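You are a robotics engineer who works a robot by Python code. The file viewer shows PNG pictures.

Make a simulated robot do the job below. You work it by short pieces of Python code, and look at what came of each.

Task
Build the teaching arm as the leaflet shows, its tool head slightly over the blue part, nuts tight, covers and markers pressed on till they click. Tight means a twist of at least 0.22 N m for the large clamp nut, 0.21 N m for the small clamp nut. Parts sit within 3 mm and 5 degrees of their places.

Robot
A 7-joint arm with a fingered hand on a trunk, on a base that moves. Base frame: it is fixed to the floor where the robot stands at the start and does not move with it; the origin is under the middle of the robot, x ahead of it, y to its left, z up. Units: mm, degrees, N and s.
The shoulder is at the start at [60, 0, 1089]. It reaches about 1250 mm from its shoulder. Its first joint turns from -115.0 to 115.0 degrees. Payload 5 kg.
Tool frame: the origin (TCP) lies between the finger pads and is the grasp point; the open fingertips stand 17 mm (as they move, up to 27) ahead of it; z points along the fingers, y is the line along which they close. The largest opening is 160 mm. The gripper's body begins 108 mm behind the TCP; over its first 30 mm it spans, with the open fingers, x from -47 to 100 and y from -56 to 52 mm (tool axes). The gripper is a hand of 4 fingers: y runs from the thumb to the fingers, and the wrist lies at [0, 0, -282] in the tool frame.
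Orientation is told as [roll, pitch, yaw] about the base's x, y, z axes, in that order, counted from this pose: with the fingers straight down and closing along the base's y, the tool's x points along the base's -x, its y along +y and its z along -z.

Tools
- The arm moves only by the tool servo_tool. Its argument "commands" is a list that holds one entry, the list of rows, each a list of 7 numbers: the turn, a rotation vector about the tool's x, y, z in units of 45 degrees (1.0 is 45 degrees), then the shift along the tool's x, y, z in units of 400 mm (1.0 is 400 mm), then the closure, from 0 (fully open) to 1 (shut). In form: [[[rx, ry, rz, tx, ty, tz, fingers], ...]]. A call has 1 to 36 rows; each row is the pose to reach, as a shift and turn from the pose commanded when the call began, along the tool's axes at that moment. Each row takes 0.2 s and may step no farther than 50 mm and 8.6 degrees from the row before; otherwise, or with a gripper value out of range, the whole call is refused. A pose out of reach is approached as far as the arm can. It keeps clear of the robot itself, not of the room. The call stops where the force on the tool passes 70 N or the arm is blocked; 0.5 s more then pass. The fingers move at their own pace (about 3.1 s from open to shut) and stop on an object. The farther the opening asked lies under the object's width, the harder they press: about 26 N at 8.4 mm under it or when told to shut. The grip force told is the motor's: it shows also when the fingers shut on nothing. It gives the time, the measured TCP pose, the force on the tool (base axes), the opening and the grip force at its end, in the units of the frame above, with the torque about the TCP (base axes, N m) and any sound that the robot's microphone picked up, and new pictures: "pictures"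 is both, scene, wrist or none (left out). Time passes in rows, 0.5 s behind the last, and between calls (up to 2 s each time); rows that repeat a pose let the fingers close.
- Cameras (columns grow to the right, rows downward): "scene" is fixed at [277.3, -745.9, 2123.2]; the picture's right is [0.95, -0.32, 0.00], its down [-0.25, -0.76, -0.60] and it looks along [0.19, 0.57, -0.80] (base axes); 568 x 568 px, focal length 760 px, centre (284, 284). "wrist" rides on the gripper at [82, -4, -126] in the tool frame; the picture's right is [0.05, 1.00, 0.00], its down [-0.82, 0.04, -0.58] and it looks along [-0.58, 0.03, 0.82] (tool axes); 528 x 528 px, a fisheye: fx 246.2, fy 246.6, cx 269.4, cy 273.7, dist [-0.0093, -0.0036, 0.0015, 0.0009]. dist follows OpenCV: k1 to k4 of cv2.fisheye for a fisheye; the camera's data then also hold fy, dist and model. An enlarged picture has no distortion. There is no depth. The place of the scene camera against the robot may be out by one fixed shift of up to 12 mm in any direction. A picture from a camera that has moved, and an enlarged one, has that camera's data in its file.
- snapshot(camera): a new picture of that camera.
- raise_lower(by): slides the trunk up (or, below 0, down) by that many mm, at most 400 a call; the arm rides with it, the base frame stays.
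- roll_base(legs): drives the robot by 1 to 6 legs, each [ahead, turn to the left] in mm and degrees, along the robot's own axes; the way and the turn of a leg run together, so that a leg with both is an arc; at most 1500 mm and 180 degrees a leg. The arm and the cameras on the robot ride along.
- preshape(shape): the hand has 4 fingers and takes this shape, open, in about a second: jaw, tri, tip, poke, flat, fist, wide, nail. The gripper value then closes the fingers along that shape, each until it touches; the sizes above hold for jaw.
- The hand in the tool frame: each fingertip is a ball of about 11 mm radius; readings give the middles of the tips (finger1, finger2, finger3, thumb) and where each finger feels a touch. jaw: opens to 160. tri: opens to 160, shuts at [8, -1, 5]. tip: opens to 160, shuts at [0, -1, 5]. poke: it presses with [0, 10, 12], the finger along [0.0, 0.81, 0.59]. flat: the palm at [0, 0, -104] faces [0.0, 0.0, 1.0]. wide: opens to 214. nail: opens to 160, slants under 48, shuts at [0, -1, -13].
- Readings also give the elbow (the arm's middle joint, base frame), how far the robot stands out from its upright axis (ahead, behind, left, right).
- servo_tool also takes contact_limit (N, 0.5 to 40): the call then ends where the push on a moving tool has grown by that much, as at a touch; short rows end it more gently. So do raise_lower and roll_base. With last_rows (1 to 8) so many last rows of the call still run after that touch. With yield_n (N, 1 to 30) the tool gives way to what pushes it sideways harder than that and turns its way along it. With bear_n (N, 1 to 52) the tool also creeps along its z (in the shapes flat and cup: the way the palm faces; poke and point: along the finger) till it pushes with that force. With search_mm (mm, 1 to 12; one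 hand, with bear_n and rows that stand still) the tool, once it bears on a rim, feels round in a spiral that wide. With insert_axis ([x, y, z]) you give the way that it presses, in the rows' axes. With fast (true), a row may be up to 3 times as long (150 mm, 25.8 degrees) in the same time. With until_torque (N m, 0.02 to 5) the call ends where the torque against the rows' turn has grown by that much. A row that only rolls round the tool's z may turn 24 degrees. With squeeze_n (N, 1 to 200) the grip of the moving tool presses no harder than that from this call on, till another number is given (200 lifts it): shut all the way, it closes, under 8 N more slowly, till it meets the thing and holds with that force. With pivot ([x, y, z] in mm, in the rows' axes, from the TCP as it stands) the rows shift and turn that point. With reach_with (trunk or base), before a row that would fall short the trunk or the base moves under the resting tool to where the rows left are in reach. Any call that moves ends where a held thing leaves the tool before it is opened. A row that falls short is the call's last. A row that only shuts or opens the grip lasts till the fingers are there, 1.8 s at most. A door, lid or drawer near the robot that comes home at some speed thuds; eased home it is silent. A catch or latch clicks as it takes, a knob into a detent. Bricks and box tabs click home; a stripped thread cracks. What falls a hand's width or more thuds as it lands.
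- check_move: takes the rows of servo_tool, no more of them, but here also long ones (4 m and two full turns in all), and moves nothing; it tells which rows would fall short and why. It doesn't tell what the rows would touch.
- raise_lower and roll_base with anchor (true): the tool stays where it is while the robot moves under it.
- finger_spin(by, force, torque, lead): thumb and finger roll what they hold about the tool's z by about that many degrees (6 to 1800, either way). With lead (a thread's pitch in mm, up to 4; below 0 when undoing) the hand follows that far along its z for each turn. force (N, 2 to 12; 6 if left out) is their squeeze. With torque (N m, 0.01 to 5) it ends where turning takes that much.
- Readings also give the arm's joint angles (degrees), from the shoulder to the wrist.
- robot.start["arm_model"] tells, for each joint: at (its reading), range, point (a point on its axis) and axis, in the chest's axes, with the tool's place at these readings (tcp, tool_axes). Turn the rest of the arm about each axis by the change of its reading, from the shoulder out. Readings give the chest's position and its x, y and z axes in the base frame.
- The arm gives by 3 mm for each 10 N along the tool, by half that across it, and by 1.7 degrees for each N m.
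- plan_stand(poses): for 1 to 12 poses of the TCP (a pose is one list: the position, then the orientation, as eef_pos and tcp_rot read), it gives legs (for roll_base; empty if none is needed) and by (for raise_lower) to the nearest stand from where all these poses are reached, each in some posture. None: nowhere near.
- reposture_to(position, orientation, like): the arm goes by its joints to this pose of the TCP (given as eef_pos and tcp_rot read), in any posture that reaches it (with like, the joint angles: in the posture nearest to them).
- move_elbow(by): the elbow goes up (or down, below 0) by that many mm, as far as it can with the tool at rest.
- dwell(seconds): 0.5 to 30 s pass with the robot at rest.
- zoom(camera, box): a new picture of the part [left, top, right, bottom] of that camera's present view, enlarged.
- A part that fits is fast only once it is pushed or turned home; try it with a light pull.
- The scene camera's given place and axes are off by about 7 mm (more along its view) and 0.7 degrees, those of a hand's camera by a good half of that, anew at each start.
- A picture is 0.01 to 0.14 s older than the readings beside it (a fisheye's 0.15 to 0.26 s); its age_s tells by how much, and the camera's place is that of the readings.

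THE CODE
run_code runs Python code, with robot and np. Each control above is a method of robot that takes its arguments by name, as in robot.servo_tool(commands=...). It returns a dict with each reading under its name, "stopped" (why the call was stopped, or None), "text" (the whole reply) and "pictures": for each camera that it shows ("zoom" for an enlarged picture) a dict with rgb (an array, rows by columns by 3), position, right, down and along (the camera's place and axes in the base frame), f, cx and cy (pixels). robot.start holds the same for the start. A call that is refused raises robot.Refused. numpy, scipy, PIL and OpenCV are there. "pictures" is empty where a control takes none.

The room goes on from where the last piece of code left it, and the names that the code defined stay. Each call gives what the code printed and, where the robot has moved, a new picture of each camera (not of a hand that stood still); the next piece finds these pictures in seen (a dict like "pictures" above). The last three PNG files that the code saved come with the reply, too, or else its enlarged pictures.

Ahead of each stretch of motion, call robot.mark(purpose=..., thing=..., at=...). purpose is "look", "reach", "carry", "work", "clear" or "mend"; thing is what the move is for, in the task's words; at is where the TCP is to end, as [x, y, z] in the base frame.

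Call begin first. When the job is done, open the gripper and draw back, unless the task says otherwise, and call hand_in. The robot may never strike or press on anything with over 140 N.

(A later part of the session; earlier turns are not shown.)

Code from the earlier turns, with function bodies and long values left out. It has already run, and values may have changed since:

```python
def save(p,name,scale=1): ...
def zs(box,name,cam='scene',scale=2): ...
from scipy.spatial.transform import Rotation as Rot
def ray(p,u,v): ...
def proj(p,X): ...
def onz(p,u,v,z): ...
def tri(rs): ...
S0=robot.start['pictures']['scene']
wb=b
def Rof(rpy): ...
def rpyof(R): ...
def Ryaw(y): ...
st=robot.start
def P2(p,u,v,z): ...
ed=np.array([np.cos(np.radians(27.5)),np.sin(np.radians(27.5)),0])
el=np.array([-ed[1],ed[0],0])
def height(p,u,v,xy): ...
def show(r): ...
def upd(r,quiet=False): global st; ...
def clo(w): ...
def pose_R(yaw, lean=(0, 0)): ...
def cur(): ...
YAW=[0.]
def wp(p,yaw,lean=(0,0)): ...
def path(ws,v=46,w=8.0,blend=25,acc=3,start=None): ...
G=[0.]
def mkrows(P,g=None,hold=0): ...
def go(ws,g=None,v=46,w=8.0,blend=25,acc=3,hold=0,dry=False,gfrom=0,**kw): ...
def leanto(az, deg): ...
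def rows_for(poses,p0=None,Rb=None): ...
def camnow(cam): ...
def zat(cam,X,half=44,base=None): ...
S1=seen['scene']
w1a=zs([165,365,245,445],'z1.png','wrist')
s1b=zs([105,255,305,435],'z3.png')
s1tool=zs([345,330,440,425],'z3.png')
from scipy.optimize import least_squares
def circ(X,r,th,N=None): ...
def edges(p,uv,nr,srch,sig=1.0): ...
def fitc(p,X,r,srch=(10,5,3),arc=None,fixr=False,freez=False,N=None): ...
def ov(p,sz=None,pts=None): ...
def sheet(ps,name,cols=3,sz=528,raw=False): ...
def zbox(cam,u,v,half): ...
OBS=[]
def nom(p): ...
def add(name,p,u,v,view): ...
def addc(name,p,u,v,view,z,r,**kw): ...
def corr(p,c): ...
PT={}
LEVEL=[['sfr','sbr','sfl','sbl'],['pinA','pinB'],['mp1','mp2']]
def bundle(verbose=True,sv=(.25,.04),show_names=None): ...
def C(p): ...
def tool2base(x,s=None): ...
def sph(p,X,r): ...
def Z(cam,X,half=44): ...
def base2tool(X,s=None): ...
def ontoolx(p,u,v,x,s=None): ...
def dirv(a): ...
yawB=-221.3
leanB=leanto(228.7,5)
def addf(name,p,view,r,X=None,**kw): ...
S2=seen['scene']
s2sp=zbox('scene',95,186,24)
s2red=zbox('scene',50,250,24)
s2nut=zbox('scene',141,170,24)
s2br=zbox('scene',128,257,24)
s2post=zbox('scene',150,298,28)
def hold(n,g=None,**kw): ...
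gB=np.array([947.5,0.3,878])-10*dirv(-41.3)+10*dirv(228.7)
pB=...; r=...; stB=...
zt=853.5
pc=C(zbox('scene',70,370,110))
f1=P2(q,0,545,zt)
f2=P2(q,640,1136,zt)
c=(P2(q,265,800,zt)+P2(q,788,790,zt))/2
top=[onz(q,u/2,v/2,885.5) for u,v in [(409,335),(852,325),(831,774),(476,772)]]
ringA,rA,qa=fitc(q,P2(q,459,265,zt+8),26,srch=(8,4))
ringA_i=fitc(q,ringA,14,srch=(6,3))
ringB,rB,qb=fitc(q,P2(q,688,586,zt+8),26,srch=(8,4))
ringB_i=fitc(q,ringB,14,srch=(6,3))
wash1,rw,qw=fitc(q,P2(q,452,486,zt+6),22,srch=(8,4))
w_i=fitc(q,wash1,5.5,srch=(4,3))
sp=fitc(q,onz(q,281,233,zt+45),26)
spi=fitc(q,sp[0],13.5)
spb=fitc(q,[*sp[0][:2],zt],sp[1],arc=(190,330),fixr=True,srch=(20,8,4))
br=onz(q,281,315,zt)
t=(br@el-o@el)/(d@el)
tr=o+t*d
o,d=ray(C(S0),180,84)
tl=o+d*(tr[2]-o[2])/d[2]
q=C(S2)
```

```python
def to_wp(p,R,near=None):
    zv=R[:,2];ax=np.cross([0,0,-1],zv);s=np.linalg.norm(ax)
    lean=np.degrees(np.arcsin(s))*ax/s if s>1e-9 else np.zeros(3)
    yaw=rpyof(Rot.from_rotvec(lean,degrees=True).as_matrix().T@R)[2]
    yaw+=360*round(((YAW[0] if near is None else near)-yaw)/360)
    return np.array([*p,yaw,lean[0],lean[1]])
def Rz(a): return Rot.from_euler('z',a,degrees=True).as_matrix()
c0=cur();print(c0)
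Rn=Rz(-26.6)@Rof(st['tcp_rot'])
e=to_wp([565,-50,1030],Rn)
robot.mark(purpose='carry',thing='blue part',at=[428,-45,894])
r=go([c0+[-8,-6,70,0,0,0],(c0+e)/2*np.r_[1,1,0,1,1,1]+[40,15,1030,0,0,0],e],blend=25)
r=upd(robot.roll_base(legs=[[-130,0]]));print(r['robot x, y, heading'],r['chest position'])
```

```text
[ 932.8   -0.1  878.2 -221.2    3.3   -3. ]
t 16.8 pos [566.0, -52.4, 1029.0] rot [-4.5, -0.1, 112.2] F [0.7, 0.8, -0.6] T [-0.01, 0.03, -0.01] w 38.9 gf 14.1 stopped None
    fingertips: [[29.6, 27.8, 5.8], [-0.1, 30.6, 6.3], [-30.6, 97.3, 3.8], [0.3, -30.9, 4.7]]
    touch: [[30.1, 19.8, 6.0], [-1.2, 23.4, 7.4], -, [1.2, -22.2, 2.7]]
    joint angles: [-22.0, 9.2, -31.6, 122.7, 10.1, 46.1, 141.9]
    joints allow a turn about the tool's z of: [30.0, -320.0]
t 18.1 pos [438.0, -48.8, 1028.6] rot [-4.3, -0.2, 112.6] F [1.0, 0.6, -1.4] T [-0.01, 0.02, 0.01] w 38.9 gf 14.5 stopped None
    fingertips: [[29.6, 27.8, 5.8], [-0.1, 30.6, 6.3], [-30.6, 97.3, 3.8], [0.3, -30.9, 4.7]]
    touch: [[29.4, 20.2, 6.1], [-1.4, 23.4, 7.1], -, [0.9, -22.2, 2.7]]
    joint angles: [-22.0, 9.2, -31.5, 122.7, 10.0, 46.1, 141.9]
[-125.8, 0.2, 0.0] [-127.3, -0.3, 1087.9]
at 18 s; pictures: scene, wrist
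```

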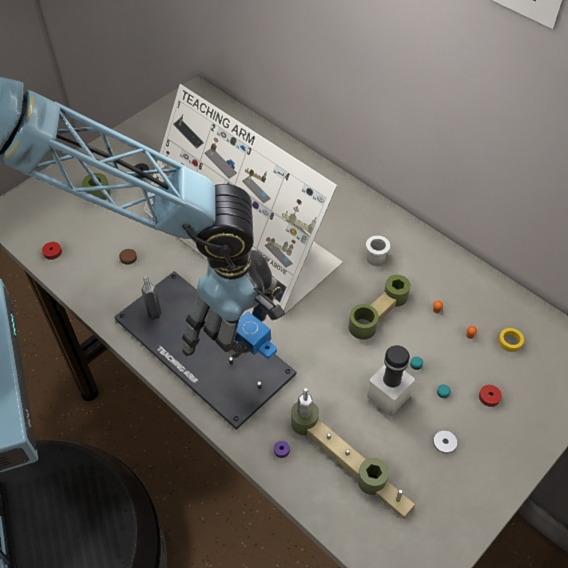

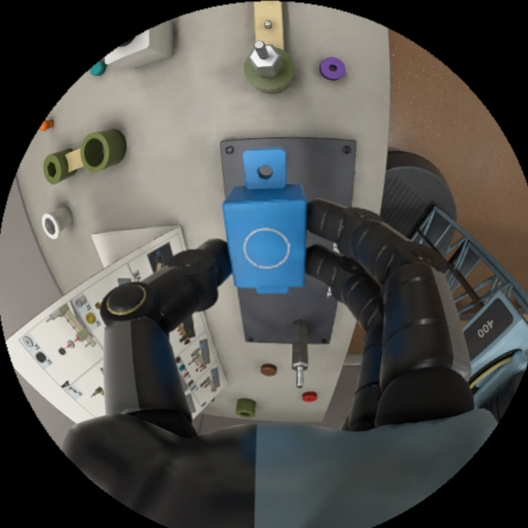

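```python
st3=st
PT['stud1']=np.array([300.,134,983]);
T3={n:Z('wrist',X,h) for n,(X,h) in dict(sfr=(PT['sfr'],16),sbr=(PT['sbr'],16),purple=(PT['purple'],24),stud2=(PT['stud2'],30),stud1=([300,134,950],32),bush=(PT['bush'],22),spacer=([253,503,890],18),red2=([131,370,866],16),brown=([280,301,867],16)).items()}
del PT['stud1']
sheet(list(T3.values()),'z1.png',raw=True)
S3={n:C(zbox('scene',*a)) for n,a in dict(red2=(51,249,20),brown=(128,256,20),blue=(254,335,28),pins=(245,372,24)).items()}
sheet(list(S3.values()),'z2.png',cols=2,sz=568,raw=True)
pB3=Z('wrist',tool2base([12,0,0]),90);save(pB3,'z3.png',2)
```

```text
at 18 s; pictures: z1.png, z2.png, z3.png
```

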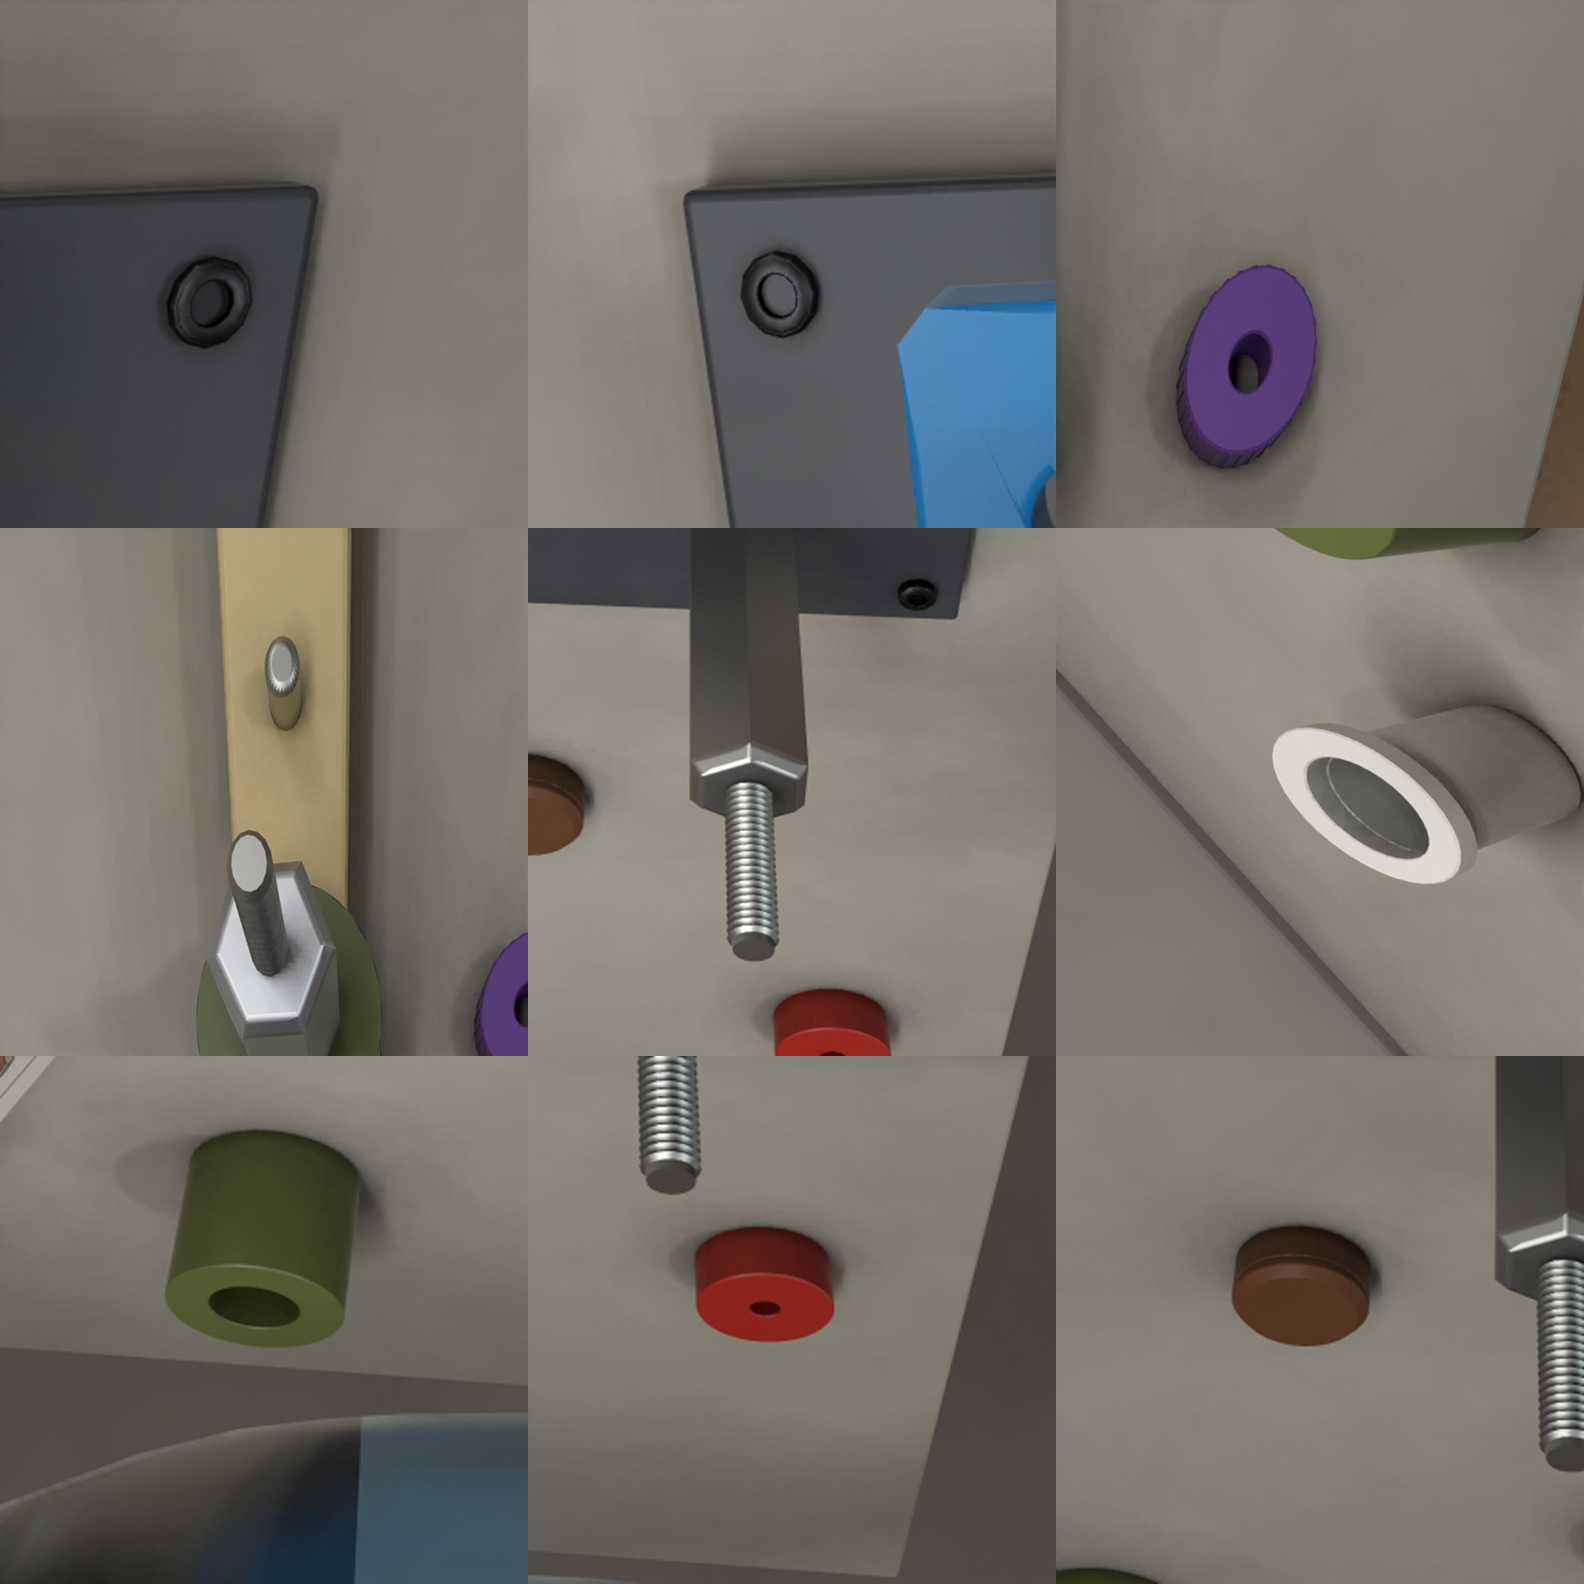

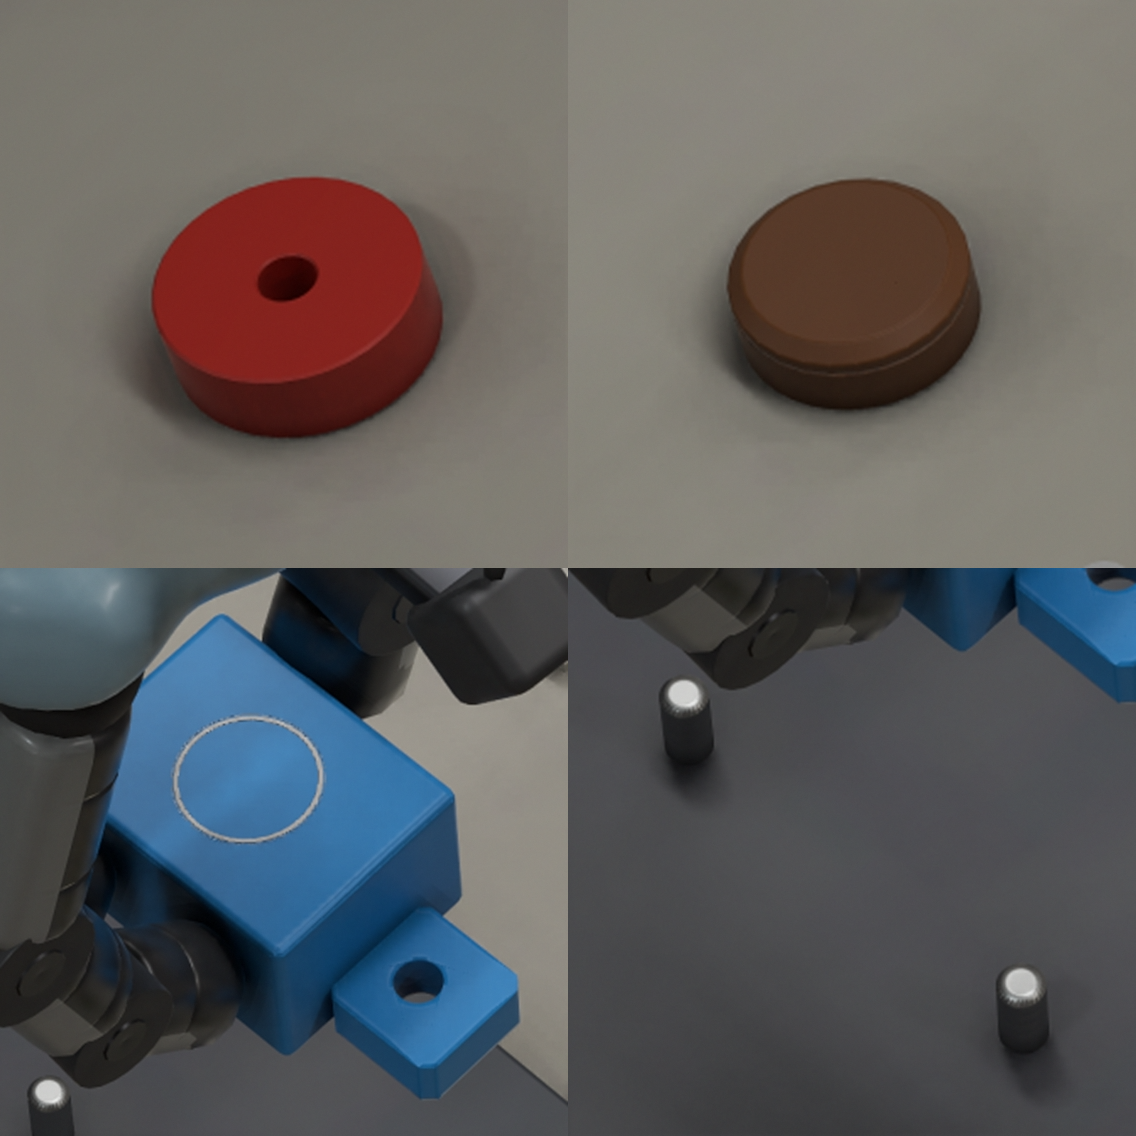

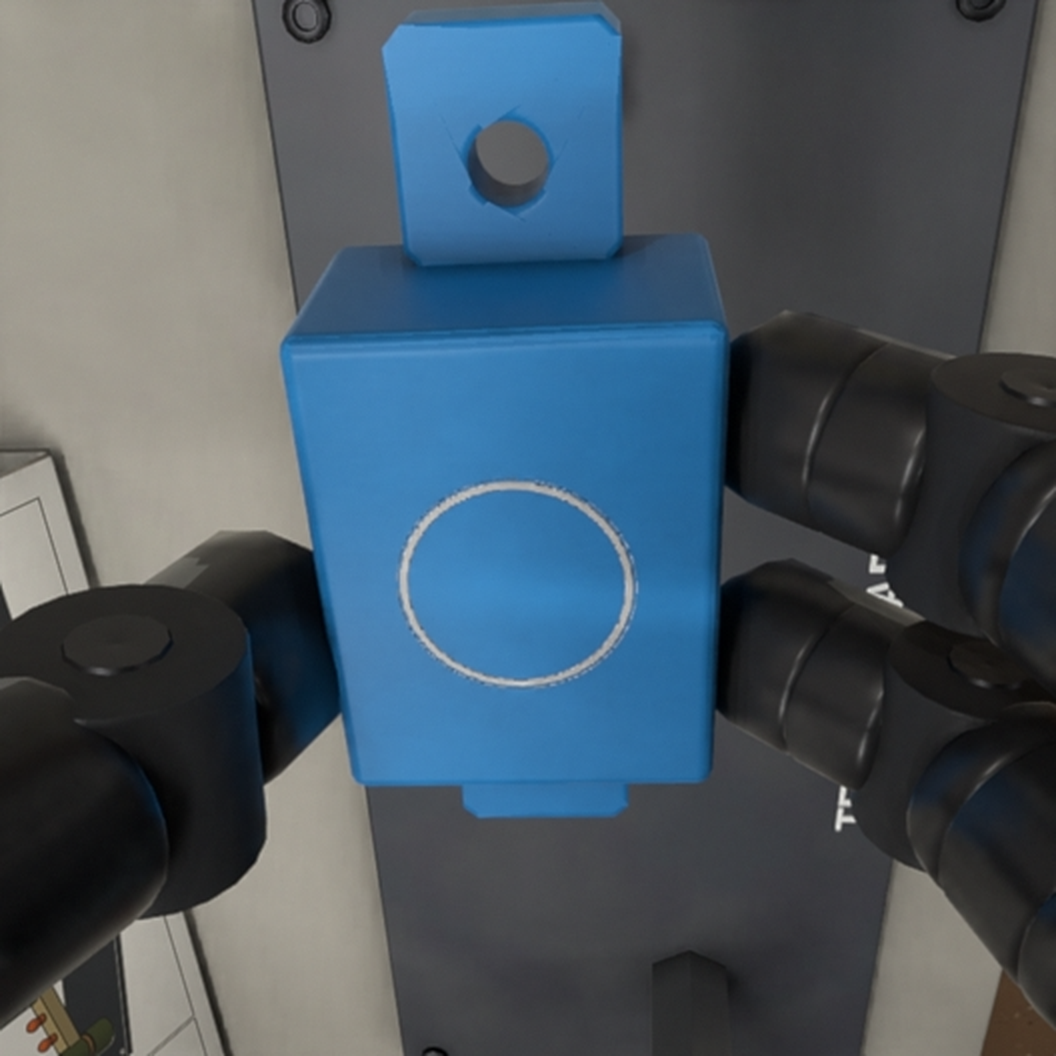

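```python
for n,t,u,v in [('sfr','sfr',211,303),('sbr','sbr',249,295),('purple','purple',194,362),('stud2','stud2',249,335),('mp2','stud2',282,134),('stud1','stud1',225,419),('sfl','stud1',390,69),('red2','red2',237,252)]: add(n,T3[t],u,v,'W3')
addf('bush',T3['bush'],'W3',16.3,X=onz(T3['bush'],311,280,899))
addf('spacer',T3['spacer'],'W3',14,X=onz(T3['spacer'],254,251,896));addf('spacer',C(s2sp),'S',14,X=onz(C(s2sp),281,233,896))
add('stud1',s2post,240,72,'S');add('red2',S3['red2'],288,278,'S')
OBS[:]=[o for o in OBS if not(o[0] in('pinA','pinB') and o[2]=='S')]
add('pinA',S3['pins'],116,125,'S');add('pinB',S3['pins'],453,414,'S')
addf('hring',pB3,'W3',12.6,X=onz(pB3,259,291,1036.5),srch=(8,5));addf('hring',S3['blue'],'S',12.6,X=onz(S3['blue'],250,212,1036.5),srch=(6,4))
add('hc1',pB3,283/2,345/2,'W3');add('hc1',S3['blue'],453,226,'S');add('hc2',pB3,726/2,330/2,'W3');add('hc2',S3['blue'],281,386,'S')
OBS[:]=[o for o in OBS if not(o[0]=='teal' and o[2]=='W0')]
LEVEL.append(['red','red2'])
bundle()
```

```text
bush W3 [774.4 134.8 899. ] 15.92 1.0
spacer W3 [261.4 496.8 896. ] 13.47 1.0
spacer S [253.3 506.  896. ] 13.99 0.99
hring W3 [ 444.   -60.9 1036.5] 11.99 0.78
hring S [ 443.6  -64.  1036.5] 12.51 0.91
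w [ 2.64  1.16 -0.07  0.07 -0.22  0.34] sd [0.56 1.62 2.41 0.05 0.07 0.06]
s [-12.53  11.45   8.48  -0.15   0.48   0.34] sd [2.45 2.64 2.67 0.08 0.1  0.05]
rms 1.3 [('bush', 'W3', 4.6), ('hc2', 'S', 4.5), ('hc1', 'S', 4.1), ('stud2', 'S', 3.4)]
W0 [-0.   -0.07  0.16  0.02 -0.04  0.  ]
W1 [-0.2   0.02 -0.13  0.01 -0.    0.06]
W2 [ 0.11 -0.01  0.05  0.02  0.02 -0.01]
W3 [ 0.09  0.08 -0.07 -0.05  0.02 -0.05]
bluering [948.   -3.  887.2] [0.5 0.6 2.9]
bush [777.4 133.5 899.4] [0.5 0.6 2.9]
cwpin [ 601.5 -366.6  908. ] [0.9 0.7 3.4]
hc1 [ 473.4  -79.6 1040.9] [0.5 1.1 3.5]
hc2 [ 437.4  -98.8 1039.8] [0.4 0.6 3.1]
hex [777.   30.3 894. ] [0.4 0.5 2.9]
hring [ 443.4  -65.5 1039.7] [0.4 0.7 3.1]
m2 [ 876.1 -104.3  872.1] [0.5 0.5 2.9]
mp1 [ 551.1 -264.5  888. ] [0.5 0.5 2.9]
mp2 [ 531.3 -225.8  888. ] [0.4 0.4 2.9]
pinA [414.3 -17.2 879.7] [0.4 1.2 3.3]
pinB [448.8 -84.2 879.7] [0.4 1.1 3.3]
purple [ 448.7 -212.4  865.1] [0.4 0.4 2.9]
red [ 847.3 -237.3  866.4] [0.5 0.5 2.9]
red2 [135.5 371.6 866.4] [0.9 1.3 2.9]
sbr [509.5 -70.7 866.3] [0.4 0.5 2.9]
sfl [241.1 154.5 866.3] [0.6 0.9 2.9]
sfr [ 389.3 -132.6  866.3] [0.4 0.5 2.9]
spacer [258.5 508.9 892.4] [0.9 1.9 3.1]
stud1 [302.5 140.6 983.8] [0.5 0.8 2.9]
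stud2 [ 505.2 -174.3  975.9] [0.4 0.5 2.9]
teal [ 770.3 -200.4  865.5] [0.4 0.5 2.9]
washer [ 729.3 -292.3  858.5] [0.5 0.5 2.9]
yellow [ 943.1 -142.7  868.7] [0.5 0.5 2.9]
at 18 s; pictures: none, as the robot has not moved
```

```python
OBS[:]=[o for o in OBS if o[0] not in('hc1','hc2')]
bundle(sv=(.7,.15))
```

```text
w [ 2.72  1.75 -0.16  0.15 -0.21  0.38] sd [0.88 1.77 2.48 0.1  0.12 0.12]
s [-5.97 11.25  7.63 -0.15  0.23  0.48] sd [3.09 2.97 3.21 0.1  0.13 0.1 ]
rms 0.52 [('stud1', 'W3', 1.2), ('hring', 'S', 1.2), ('purple', 'W0', 1.1), ('stud1', 'S', 1.0)]
W0 [ 0.04  0.03  0.24  0.05 -0.07  0.01]
W1 [-0.43  0.03 -0.03  0.05  0.06  0.12]
W2 [ 0.17 -0.13  0.11  0.07  0.05  0.03]
W3 [ 0.34  0.16 -0.34 -0.16 -0.07 -0.11]
bluering [947.7  -3.  886.5] [1.  1.1 3.1]
bush [777.3 133.5 899.2] [0.9 1.1 3.1]
cwpin [ 602.  -366.4  906.7] [1.1 0.9 3.6]
hex [776.8  30.2 893.9] [0.9 0.9 3.1]
hring [ 443.5  -67.  1043.3] [0.6 0.9 3.2]
m2 [ 875.6 -104.6  871.8] [0.9 1.  3.1]
mp1 [ 551.2 -264.5  887.8] [0.8 0.8 3.1]
mp2 [ 531.3 -225.7  887.8] [0.7 0.8 3.1]
pinA [414.4 -16.5 879.4] [0.7 1.4 3.5]
pinB [448.9 -83.7 879.4] [0.7 1.3 3.5]
purple [ 448.5 -212.2  865.1] [0.7 0.8 3.1]
red [ 846.6 -237.9  866.6] [1. 1. 3.]
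red2 [134.7 373.9 866.6] [1.5 2.2 3. ]
sbr [509.5 -70.3 866.3] [0.7 0.9 3.1]
sfl [240.6 155.8 866.3] [1.1 1.5 3.1]
sfr [ 389.1 -132.2  866.3] [0.7 0.8 3.1]
spacer [258.  511.2 892.7] [1.6 2.6 3.2]
stud1 [302.7 140.7 984.9] [0.9 1.3 3.1]
stud2 [ 505.1 -174.1  976.1] [0.7 0.7 3. ]
teal [ 769.8 -200.8  865.9] [0.9 0.9 3. ]
washer [ 728.6 -292.7  859.1] [0.9 0.9 3.1]
yellow [ 942.6 -143.2  868.4] [1.  1.1 3. ]
at 18 s; pictures: none, as the robot has not moved
```

```python
q=C(pB)
top=np.array([onz(q,u/2,v/2,885.5) for u,v in [(409,335),(852,325),(831,774),(476,772)]])
ang=np.mean([np.degrees(np.arctan2(*(top[i]-top[j])[[1,0]])) for i,j in[(0,3),(1,2)]]);cen=top.mean(0)
print(cen,ang,onz(q,638/2,147/2,854))
# object frame: origin at bottom centre, x along long axis toward camera
RtB=Rof(stB['tcp_rot']);o_t=base2tool([cen[0],cen[1],853.8],stB);Ro_t=RtB.T@Rz(ang)
print(o_t)
pinm=(PT['pinA']+PT['pinB'])/2;angp=np.degrees(np.arctan2(*(PT['pinB']-PT['pinA'])[[1,0]]));print(pinm,angp)
def place_wp(o_t,Ro_t,X,Ro):
    R=Ro@Ro_t.T;return to_wp(np.array(X)-R@o_t,R)
e=place_wp(o_t,Ro_t,[pinm[0],pinm[1],879.4+12],Rz(angp));print(e)
r=go([e],v=35)
st4=st
pw4=Z('wrist',PT['pinB']+[0,0,15],50);ps4=Z('scene',PT['pinB']+[-8,16,20],32);sheet([pw4,ps4],'z1.png',cols=2,sz=800,raw=True)
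```

```text
[940.1  -8.9 885.5] -36.2568402704799 [971.5 -30.4 854. ]
[11.2  3.7 24.2]
[431.6 -50.1 879.4] -62.79944399044264
[ 429.   -39.   915.8 -247.7    1.6   -4.2]
t 19.7 pos [429.7, -37.5, 916.0] rot [-4.6, 0.0, 112.1] F [1.0, 0.3, -0.2] T [0.02, 0.03, -0.01] w 38.9 gf 14.4 stopped None
    fingertips: [[29.6, 27.8, 5.8], [-0.1, 30.6, 6.3], [-30.8, 97.0, 4.5], [0.3, -30.9, 4.7]]
    touch: [[29.9, 20.1, 6.1], [-0.9, 22.7, 7.0], -, [1.3, -22.2, 3.4]]
    joint angles: [-18.1, 18.7, -27.1, 129.2, 20.4, 31.6, 133.6]
    joints allow a turn about the tool's z of: [80.0, -360.0]
at 20 s; pictures: scene, wrist, z1.png
```

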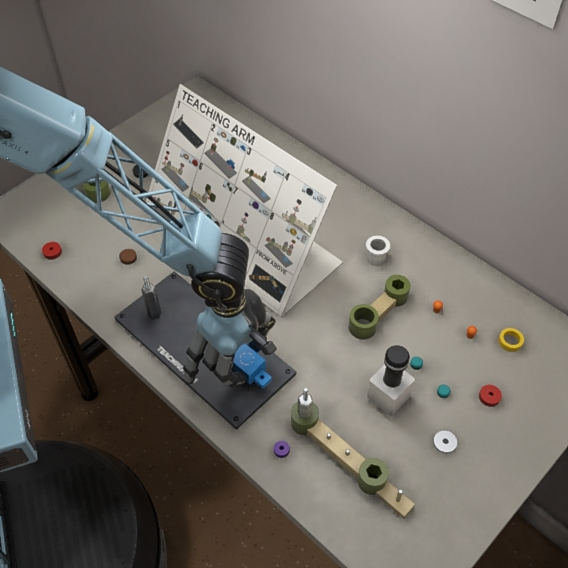

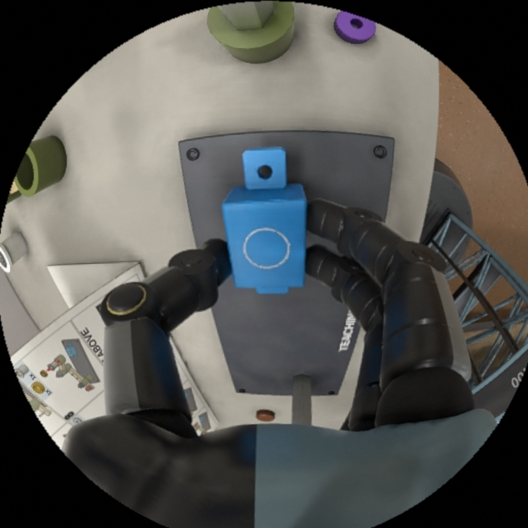

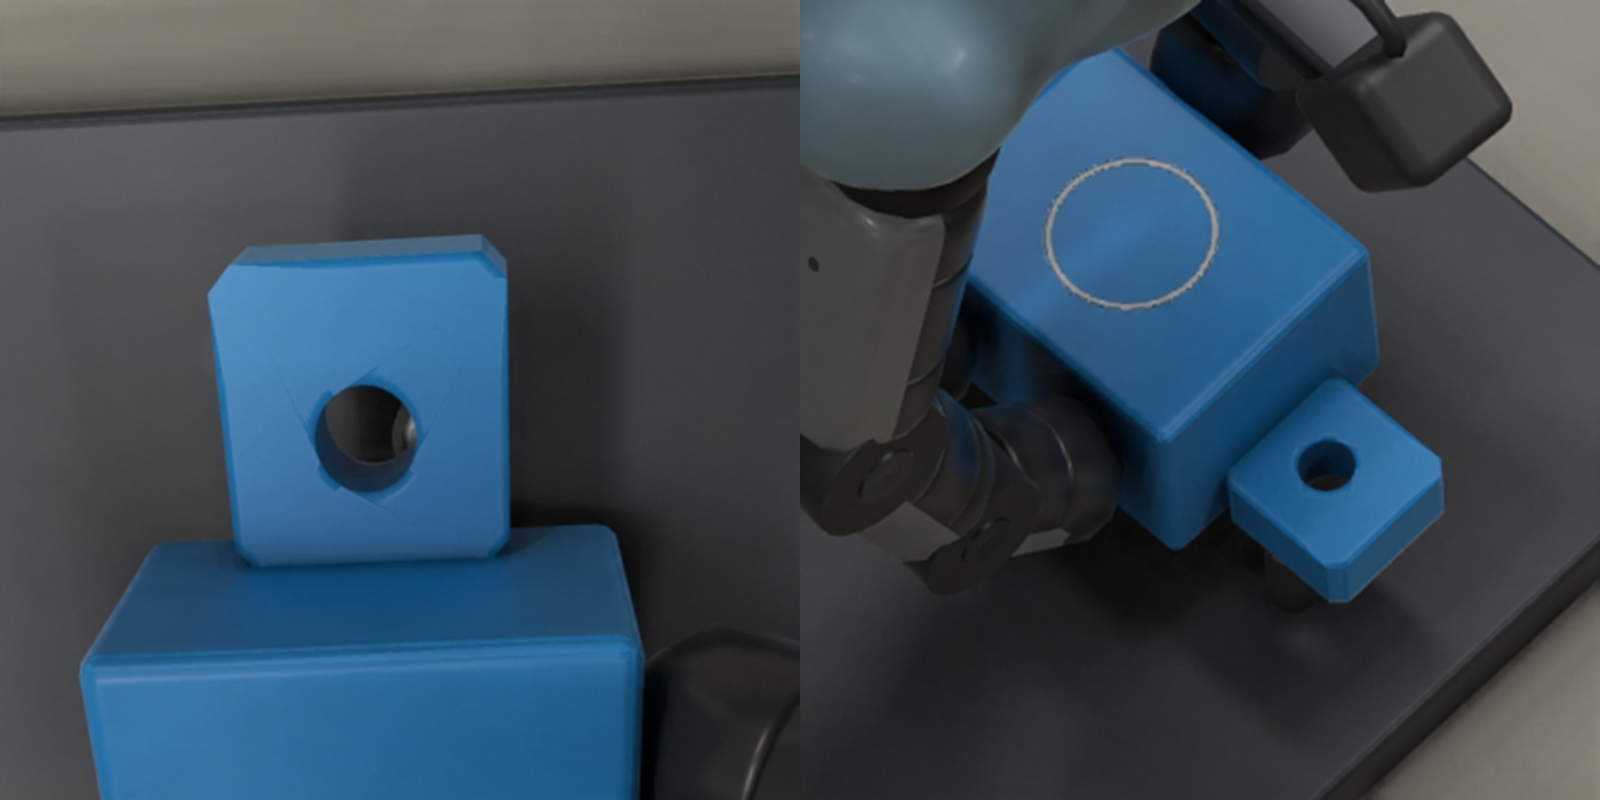

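```python
T4={n:Z('wrist',X,h) for n,(X,h) in dict(sfr=(PT['sfr'],16),sbr=(PT['sbr'],16),sfl=(PT['sfl'],12),sbl=([361,218,866],12),brown=([283,303,867],16)).items()}
T4['ring']=Z('wrist',tool2base([12,0,0]),90)
for k_,p in T4.items():
    if k_ in PT: p['_ov']=[(proj(p,circ(PT[k_],5,np.linspace(0,6.28,60))),None)]
sheet(list(T4.values()),'z1.png')
```

```text
at 20 s; pictures: z1.png
```

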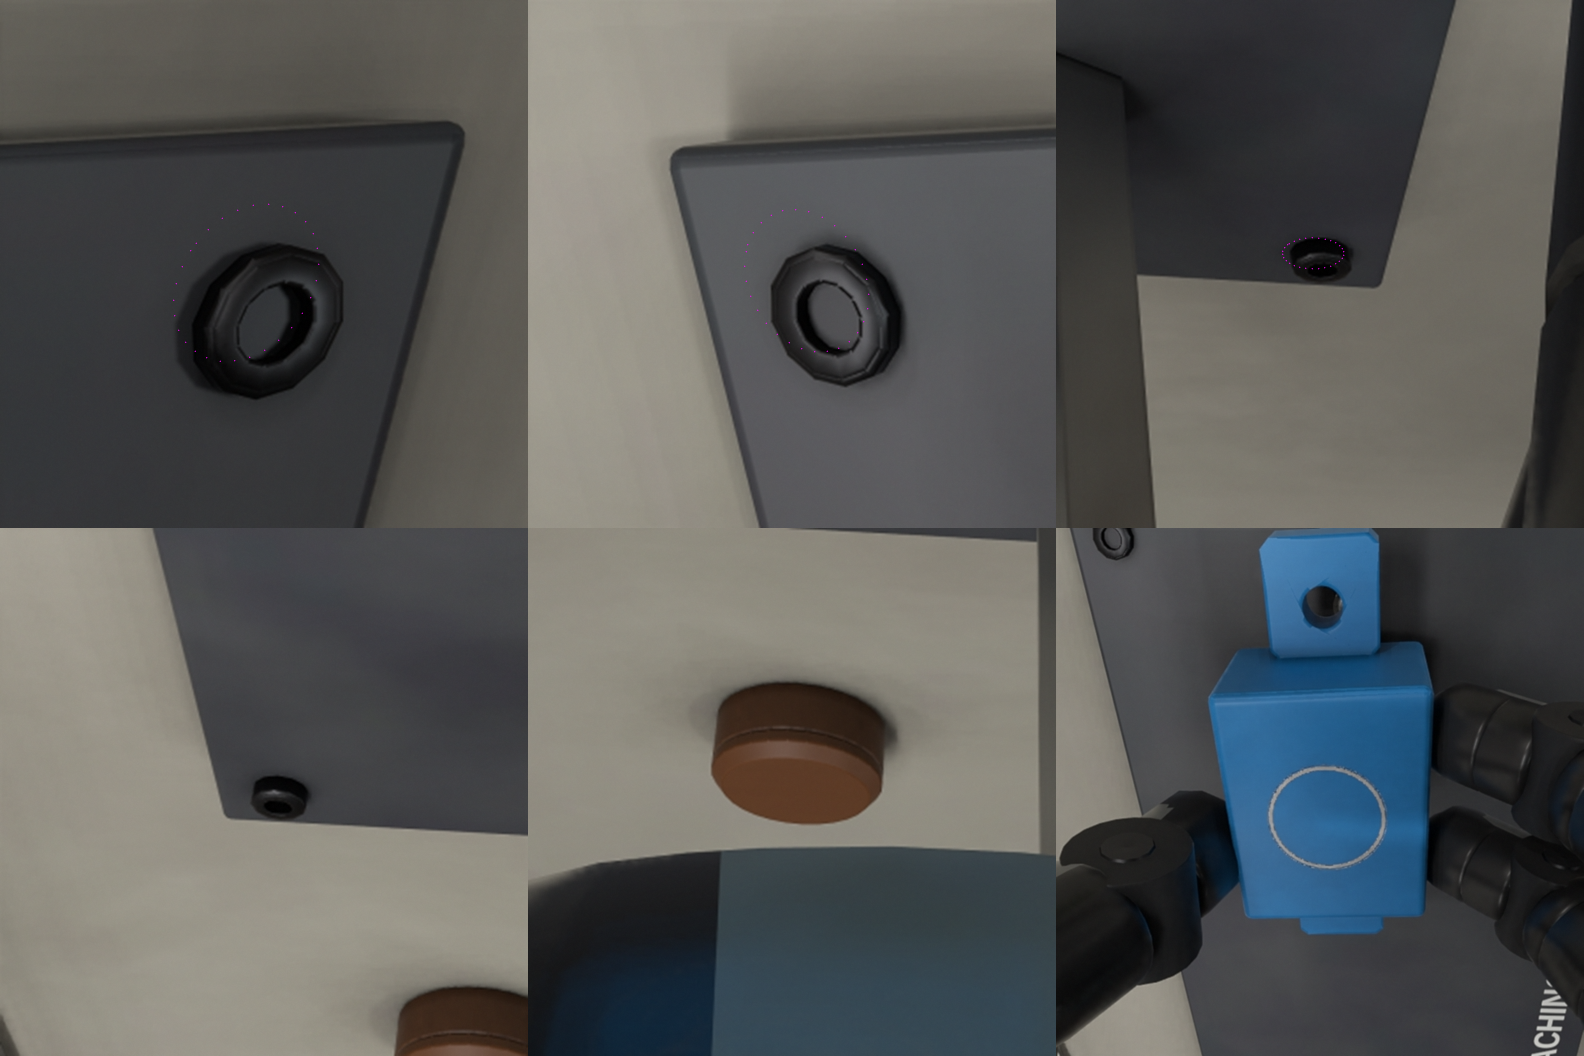

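```python
for n,u,v in [('sfr',277,322),('sbr',301,317),('sfl',267,267),('sbl',278,279)]: add(n,T4[n],u,v,'W4')
addf('hring4',T4['ring'],'W4',12.6,X=onz(T4['ring'],271,289,924),srch=(8,5));addf('hring4',ps4,'S',12.6,X=onz(ps4,332*568/800,233*568/800,924),srch=(6,4))
add('hhole4',pw4,366*528/800,438*528/800,'W4');add('hhole4',ps4,526*568/800,465*568/800,'S')
bundle(sv=(1.5,.25))
```

```text
hring4 W4 [433.8 -51.1 924. ] 12.03 0.77
hring4 S [436.  -52.6 924. ] 12.54 0.92
w [ 1.32  1.1  -0.37  0.14 -0.11  0.35] sd [1.27 1.92 2.5  0.12 0.15 0.17]
s [-6.31 11.6   4.74 -0.12  0.23  0.42] sd [3.5  3.35 3.88 0.12 0.15 0.14]
rms 0.59 [('hhole4', 'S', 1.3), ('hring', 'S', 1.3), ('sfr', 'W3', 1.3), ('sfr', 'W4', 1.2)]
W0 [ 0.24  0.62 -0.03  0.03 -0.11  0.03]
W1 [-0.74  0.26  0.    0.06  0.07  0.15]
W2 [0.01 0.02 0.24 0.08 0.04 0.05]
W3 [ 2.    1.03 -0.49 -0.15 -0.15 -0.13]
W4 [-0.92 -1.88  0.18  0.02  0.09  0.03]
bluering [948.8  -2.2 886.1] [1.7 1.7 3.2]
bush [777.9 134.6 898.7] [1.5 1.6 3.2]
cwpin [ 602.5 -366.8  906.2] [1.5 1.4 3.7]
hex [777.4  31.  893.5] [1.4 1.5 3.1]
hhole4 [454.3 -85.9 901.1] [1.1 1.2 3.3]
hring [ 443.2  -67.  1043.4] [1.1 1.3 3.2]
hring4 [436.2 -51.2 921.1] [1.1 1.4 3.4]
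m2 [ 876.6 -104.1  871.4] [1.5 1.6 3.2]
mp1 [ 551.4 -264.8  887.6] [1.2 1.2 3.2]
mp2 [ 531.4 -226.   887.6] [1.2 1.2 3.2]
pinA [414.  -16.6 879.4] [1.2 1.7 3.6]
pinB [448.7 -83.8 879.4] [1.1 1.5 3.6]
purple [ 448.4 -212.5  864.8] [1.1 1.2 3.2]
red [ 847.6 -237.8  866.3] [1.5 1.5 3.1]
red2 [133.4 374.5 866.3] [2.1 2.7 3.1]
sbl [360.3 217.8 866.2] [1.5 1.9 3.2]
sbr [509.4 -70.1 866.2] [1.1 1.2 3.2]
sfl [239.9 155.9 866.2] [1.6 1.9 3.2]
sfr [ 388.7 -132.5  866.2] [1.1 1.2 3.2]
spacer [256.9 512.  892.7] [2.2 3.  3.3]
stud1 [301.9 140.9 985. ] [1.4 1.7 3.1]
stud2 [ 505.1 -174.3  976.2] [1.1 1.1 3.1]
teal [ 770.5 -200.7  865.5] [1.4 1.4 3.1]
washer [ 729.3 -292.9  858.8] [1.4 1.4 3.2]
yellow [ 943.8 -142.7  868. ] [1.7 1.7 3.1]
at 20 s; pictures: none, as the robot has not moved
```

```python
FIXZ={'hring':1036.6,'hring4':924.0,'bluering':886.2}
bundle(sv=(1.5,.25))
```

```text
w [ 1.89  0.65  0.45  0.16 -0.17  0.34] sd [1.24 1.13 1.17 0.12 0.15 0.17]
s [-8.95 13.86  8.55 -0.07  0.35  0.39] sd [3.52 2.89 3.56 0.11 0.15 0.14]
rms 1.03 [('hring', 'S', 5.9), ('hring4', 'S', 2.5), ('sfr', 'W4', 1.8), ('sfr', 'W3', 1.8)]
W0 [ 0.49  0.31  0.53 -0.02 -0.08  0.05]
W1 [-0.6   0.44  0.13  0.05  0.12  0.17]
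W2 [0.21 0.48 0.2  0.11 0.06 0.05]
W3 [ 1.09  0.64 -0.43 -0.13 -0.08 -0.09]
W4 [-0.71 -2.04 -0.32  0.05 -0.08 -0.05]
bluering [948.3  -2.7 886.1] [1.6 1.7 0.3]
bush [777.8 133.9 898.1] [1.5 1.6 0.7]
cwpin [ 602.1 -366.5  906.2] [1.5 1.4 2. ]
hex [777.3  30.6 892.9] [1.4 1.4 0.6]
hhole4 [454.4 -86.5 901.1] [1.1 1.2 1.2]
hring [ 443.   -64.1 1036.9] [1.1 1.3 0.3]
hring4 [436.6 -53.5 923.8] [1.1 1.3 0.3]
m2 [ 876.3 -104.2  871.1] [1.5 1.5 0.7]
mp1 [ 551.4 -264.7  887.2] [1.2 1.2 1. ]
mp2 [ 531.5 -226.   887.2] [1.1 1.2 1. ]
pinA [414.5 -17.2 879.1] [1.1 1.7 1.9]
pinB [449.  -84.3 879.1] [1.1 1.5 1.9]
purple [ 448.8 -212.5  864.4] [1.1 1.2 1.1]
red [ 847.2 -237.7  865.8] [1.5 1.5 0.8]
red2 [135.1 372.6 865.8] [2.1 2.7 0.8]
sbl [361.2 216.6 865.9] [1.5 1.9 0.9]
sbr [509.6 -70.6 865.9] [1.1 1.2 0.9]
sfl [241.1 154.7 865.8] [1.5 1.8 0.9]
sfr [ 389.2 -132.7  865.9] [1.1 1.2 0.9]
spacer [258.2 510.2 891.9] [2.2 3.1 1.2]
stud1 [302.7 140.1 984. ] [1.3 1.6 0.9]
stud2 [ 505.3 -174.4  975.3] [1.1 1.1 0.9]
teal [ 770.3 -200.6  865.1] [1.4 1.4 0.8]
washer [ 729.1 -292.7  858.3] [1.4 1.4 0.9]
yellow [ 943.3 -142.8  867.7] [1.6 1.7 0.7]
at 20 s; pictures: none, as the robot has not moved
```

```python
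for h,du in [(24,0),(24,0),(24,7),(32,0),(48,20),(80,-40)]:
    p=C(zbox('scene',445+du,441,h));print(h,du,np.round(fitc(p,PT['washer'],21,srch=(6,3))[0],2).tolist(),np.round(fitc(p,PT['washer'],5.7,srch=(4,3))[0],2).tolist(),p['f'],p['cx'],p['cy'])
for h,du in [(30,0),(30,0),(30,7),(48,-20),(80,-40)]:
    p=C(zbox('wrist',355+du,30,h));X=onz(C(camnow('wrist')),356,24,864.4);print(h,du,np.round(fitc(p,X,4.4,srch=(10,4,3))[0],2).tolist())
```

```text
24 0 [729.08, -292.68, 858.31] [729.08, -292.68, 858.31] 8989.9 -1621.2 -1573.8
24 0 [729.08, -292.69, 858.31] [729.08, -292.68, 858.31] 8989.9 -1621.2 -1573.8
24 7 [729.07, -292.68, 858.31] [729.08, -292.68, 858.31] 8989.9 -1704.0 -1573.8
32 0 [729.05, -292.72, 858.31] [729.06, -292.72, 858.31] 6742.4 -1144.9 -1109.4
48 20 [728.98, -292.76, 858.31] [728.98, -292.76, 858.31] 4495.0 -786.9 -644.9
80 -40 [728.9, -292.86, 858.31] [728.95, -292.77, 858.31] 2697.0 -145.5 -273.4
30 0 [446.54, -211.63, 864.4]
30 0 [446.54, -211.63, 864.4]
30 7 [446.53, -211.68, 864.4]
48 -20 [446.57, -211.67, 864.4]
80 -40 [446.4, -211.73, 864.4]
at 20 s; pictures: 162_zoom.png, 164_zoom.png, 166_zoom.png
```

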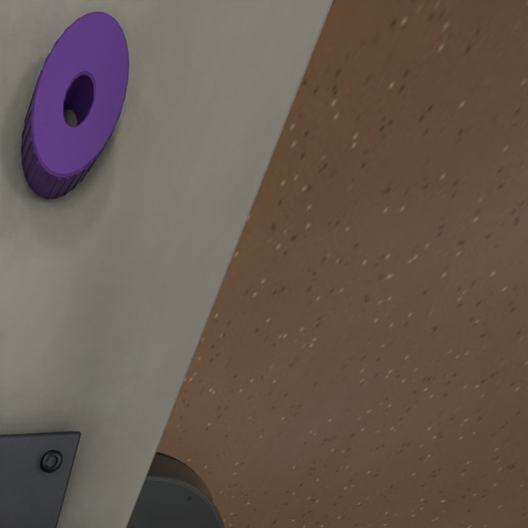

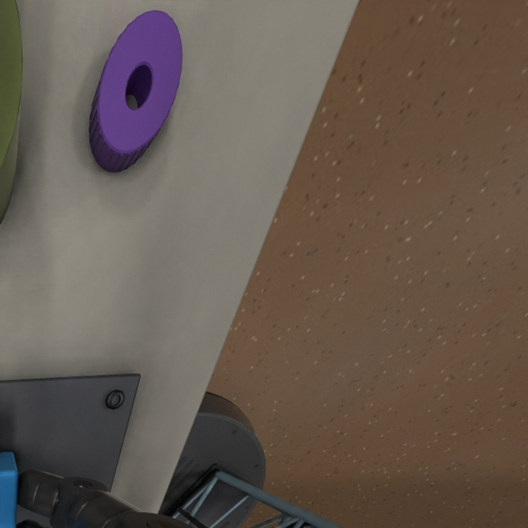

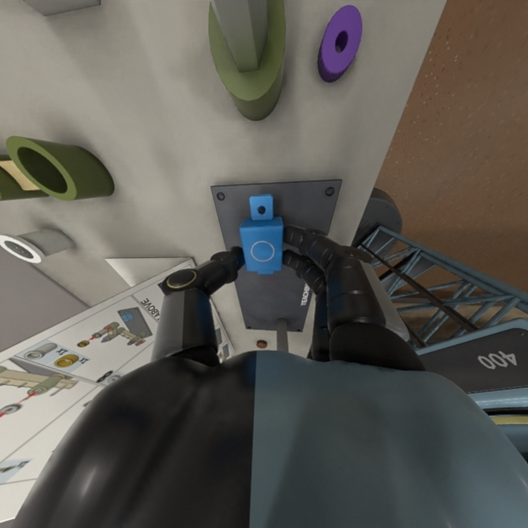

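```python
def localize(obs,s_t=1.5,s_r=.25,verbose=True):
    """obs: list of (zoom picture (corrected), u, v, X). Returns the 6-vector correction of this view."""
    def res(c):
        out=[c/np.r_[[s_t]*3,[s_r]*3]]
        for p,u,v,X in obs:
            o,d=ray(corr(p,c),u,v);e=np.array(X)-o;D=np.linalg.norm(e);out.append((e-d*D)/np.hypot(.15,D*.0007))
        return np.concatenate(out)
    o=least_squares(res,np.zeros(6),loss='soft_l1',f_scale=2)
    if verbose:
        with np.printoptions(precision=2): print('view corr',o.x,'res',np.linalg.norm(res(o.x)[6:].reshape(-1,3),axis=1))
    return o.x
FIXZ={'bluering':886.2};OBS[:]=[o for o in OBS if o[0]!='hring'];bundle(sv=(1.2,.2),verbose=False,show_names=['pinA','pinB','hring4','hhole4','stud1','sfr'])
c4=localize([(C(T4[n]),u,v,PT[n]) for n,u,v in [('sfr',277,322),('sbr',301,317),('sfl',267,267),('sbl',278,279)]])
q=corr(C(pw4),c4);k=528/800
print('pin',onz(q,424*k,435*k,879.2),'hole bottom',onz(q,368*k,424*k,891.6),'hole top',onz(q,366*k,438*k,902))
q=corr(C(T4['ring']),c4)
top=np.array([onz(q,u,v,923.3) for u,v in [(154,168),(377,163),(370,388),(189,389)]]);print(top,top.mean(0),[np.degrees(np.arctan2(*(top[i]-top[j])[[1,0]])) for i,j in[(0,3),(1,2)]],[np.degrees(np.arctan2(*(top[i]-top[j])[[1,0]]))-90 for i,j in[(0,1),(3,2)]])
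print('bottom near corners',onz(q,180,119,891.8),onz(q,367,114,891.8))
print(np.degrees(np.arctan2(*(PT['sfr']-PT['sfl'])[[1,0]])),np.degrees(np.arctan2(*(PT['sbr']-PT['sbl'])[[1,0]])),np.degrees(np.arctan2(*(PT['pinB']-PT['pinA'])[[1,0]])))
```

```text
w [ 1.44  1.81 -0.31  0.15 -0.15  0.35] sd [1.09 1.07 1.07 0.11 0.13 0.15]
s [-3.28 13.9   4.7  -0.01  0.1   0.49] sd [3.4  3.06 3.11 0.12 0.15 0.13]
rms 0.48 [('purple', 'W0', 1.2), ('sfr', 'S', 1.1), ('sfr', 'W4', 1.1), ('sfl', 'W4', 1.0)]
hhole4 [454.1 -85.4 901.2] [0.9 1.1 1.4]
hring4 [436.  -50.9 921.8] [0.9 1.2 1.6]
pinA [413.8 -15.9 879.6] [1.  1.6 1.9]
pinB [448.5 -83.2 879.6] [1.  1.4 1.9]
sfr [ 388.4 -131.9  866.4] [0.9 1.  1. ]
stud1 [301.9 141.5 985.7] [1.2 1.5 1. ]
view corr [-1.12 -2.2   0.22 -0.05  0.11  0.06] res [0.37 0.2  0.66 0.49]
pin [449.3 -83.3 879.2] hole bottom [454.6 -84.5 891.6] hole top [454.2 -85.6 902. ]
[[467.4 -66.2 923.3]
 [429.5 -85.8 923.3]
 [404.4 -38.8 923.3]
 [442.6 -18.1 923.3]] [436.  -52.2 923.3] [np.float64(-62.79635043344707), np.float64(-61.987393671887595)] [np.float64(-62.61924428914903), np.float64(-61.53183133871934)]
bottom near corners [469.  -66.6 891.8] [430.5 -86.4 891.8]
-62.74294186774541 -62.67492709677318 -62.793032454875416
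at 20 s; pictures: none, as the robot has not moved
```

```python
def rel(d,dyaw=0,dlean=(0,0),about=None):
    c=cur();R=pose_R(c[3],c[4:]);Q=Rot.from_rotvec([dlean[0],dlean[1],dyaw],degrees=True).as_matrix()
    p=c[:3] if about is None else np.array(about)+Q@(c[:3]-np.array(about))
    return to_wp(p+np.array(d,float),Q@R)
r=go([rel([-5.8,1.4,-9],-.4,about=[436,-52,900])],v=6)
pw5=Z('wrist',PT['pinB']+[0,0,5],44);ps5=Z('scene',PT['pinB']+[-8,16,20],32);sheet([pw5,ps5],'z1.png',cols=2,sz=800,raw=True)
```

```text
t 21.2 pos [422.8, -38.3, 907.6] rot [-4.6, 0.0, 112.1] F [0.8, 0.0, 0.3] T [0.04, -0.01, -0.02] w 38.9 gf 13.9 stopped None
    fingertips: [[29.6, 27.8, 5.8], [-0.1, 30.6, 6.3], [-30.8, 97.0, 4.5], [0.3, -30.9, 4.7]]
    touch: [[29.6, 20.0, 5.5], [-0.4, 22.6, 6.8], -, [1.0, -21.7, 3.1]]
    joint angles: [-17.7, 18.9, -26.6, 130.3, 21.2, 30.2, 132.7]
    joints allow a turn about the tool's z of: [80.0, -360.0]
at 21 s; pictures: scene, wrist, z1.png
```

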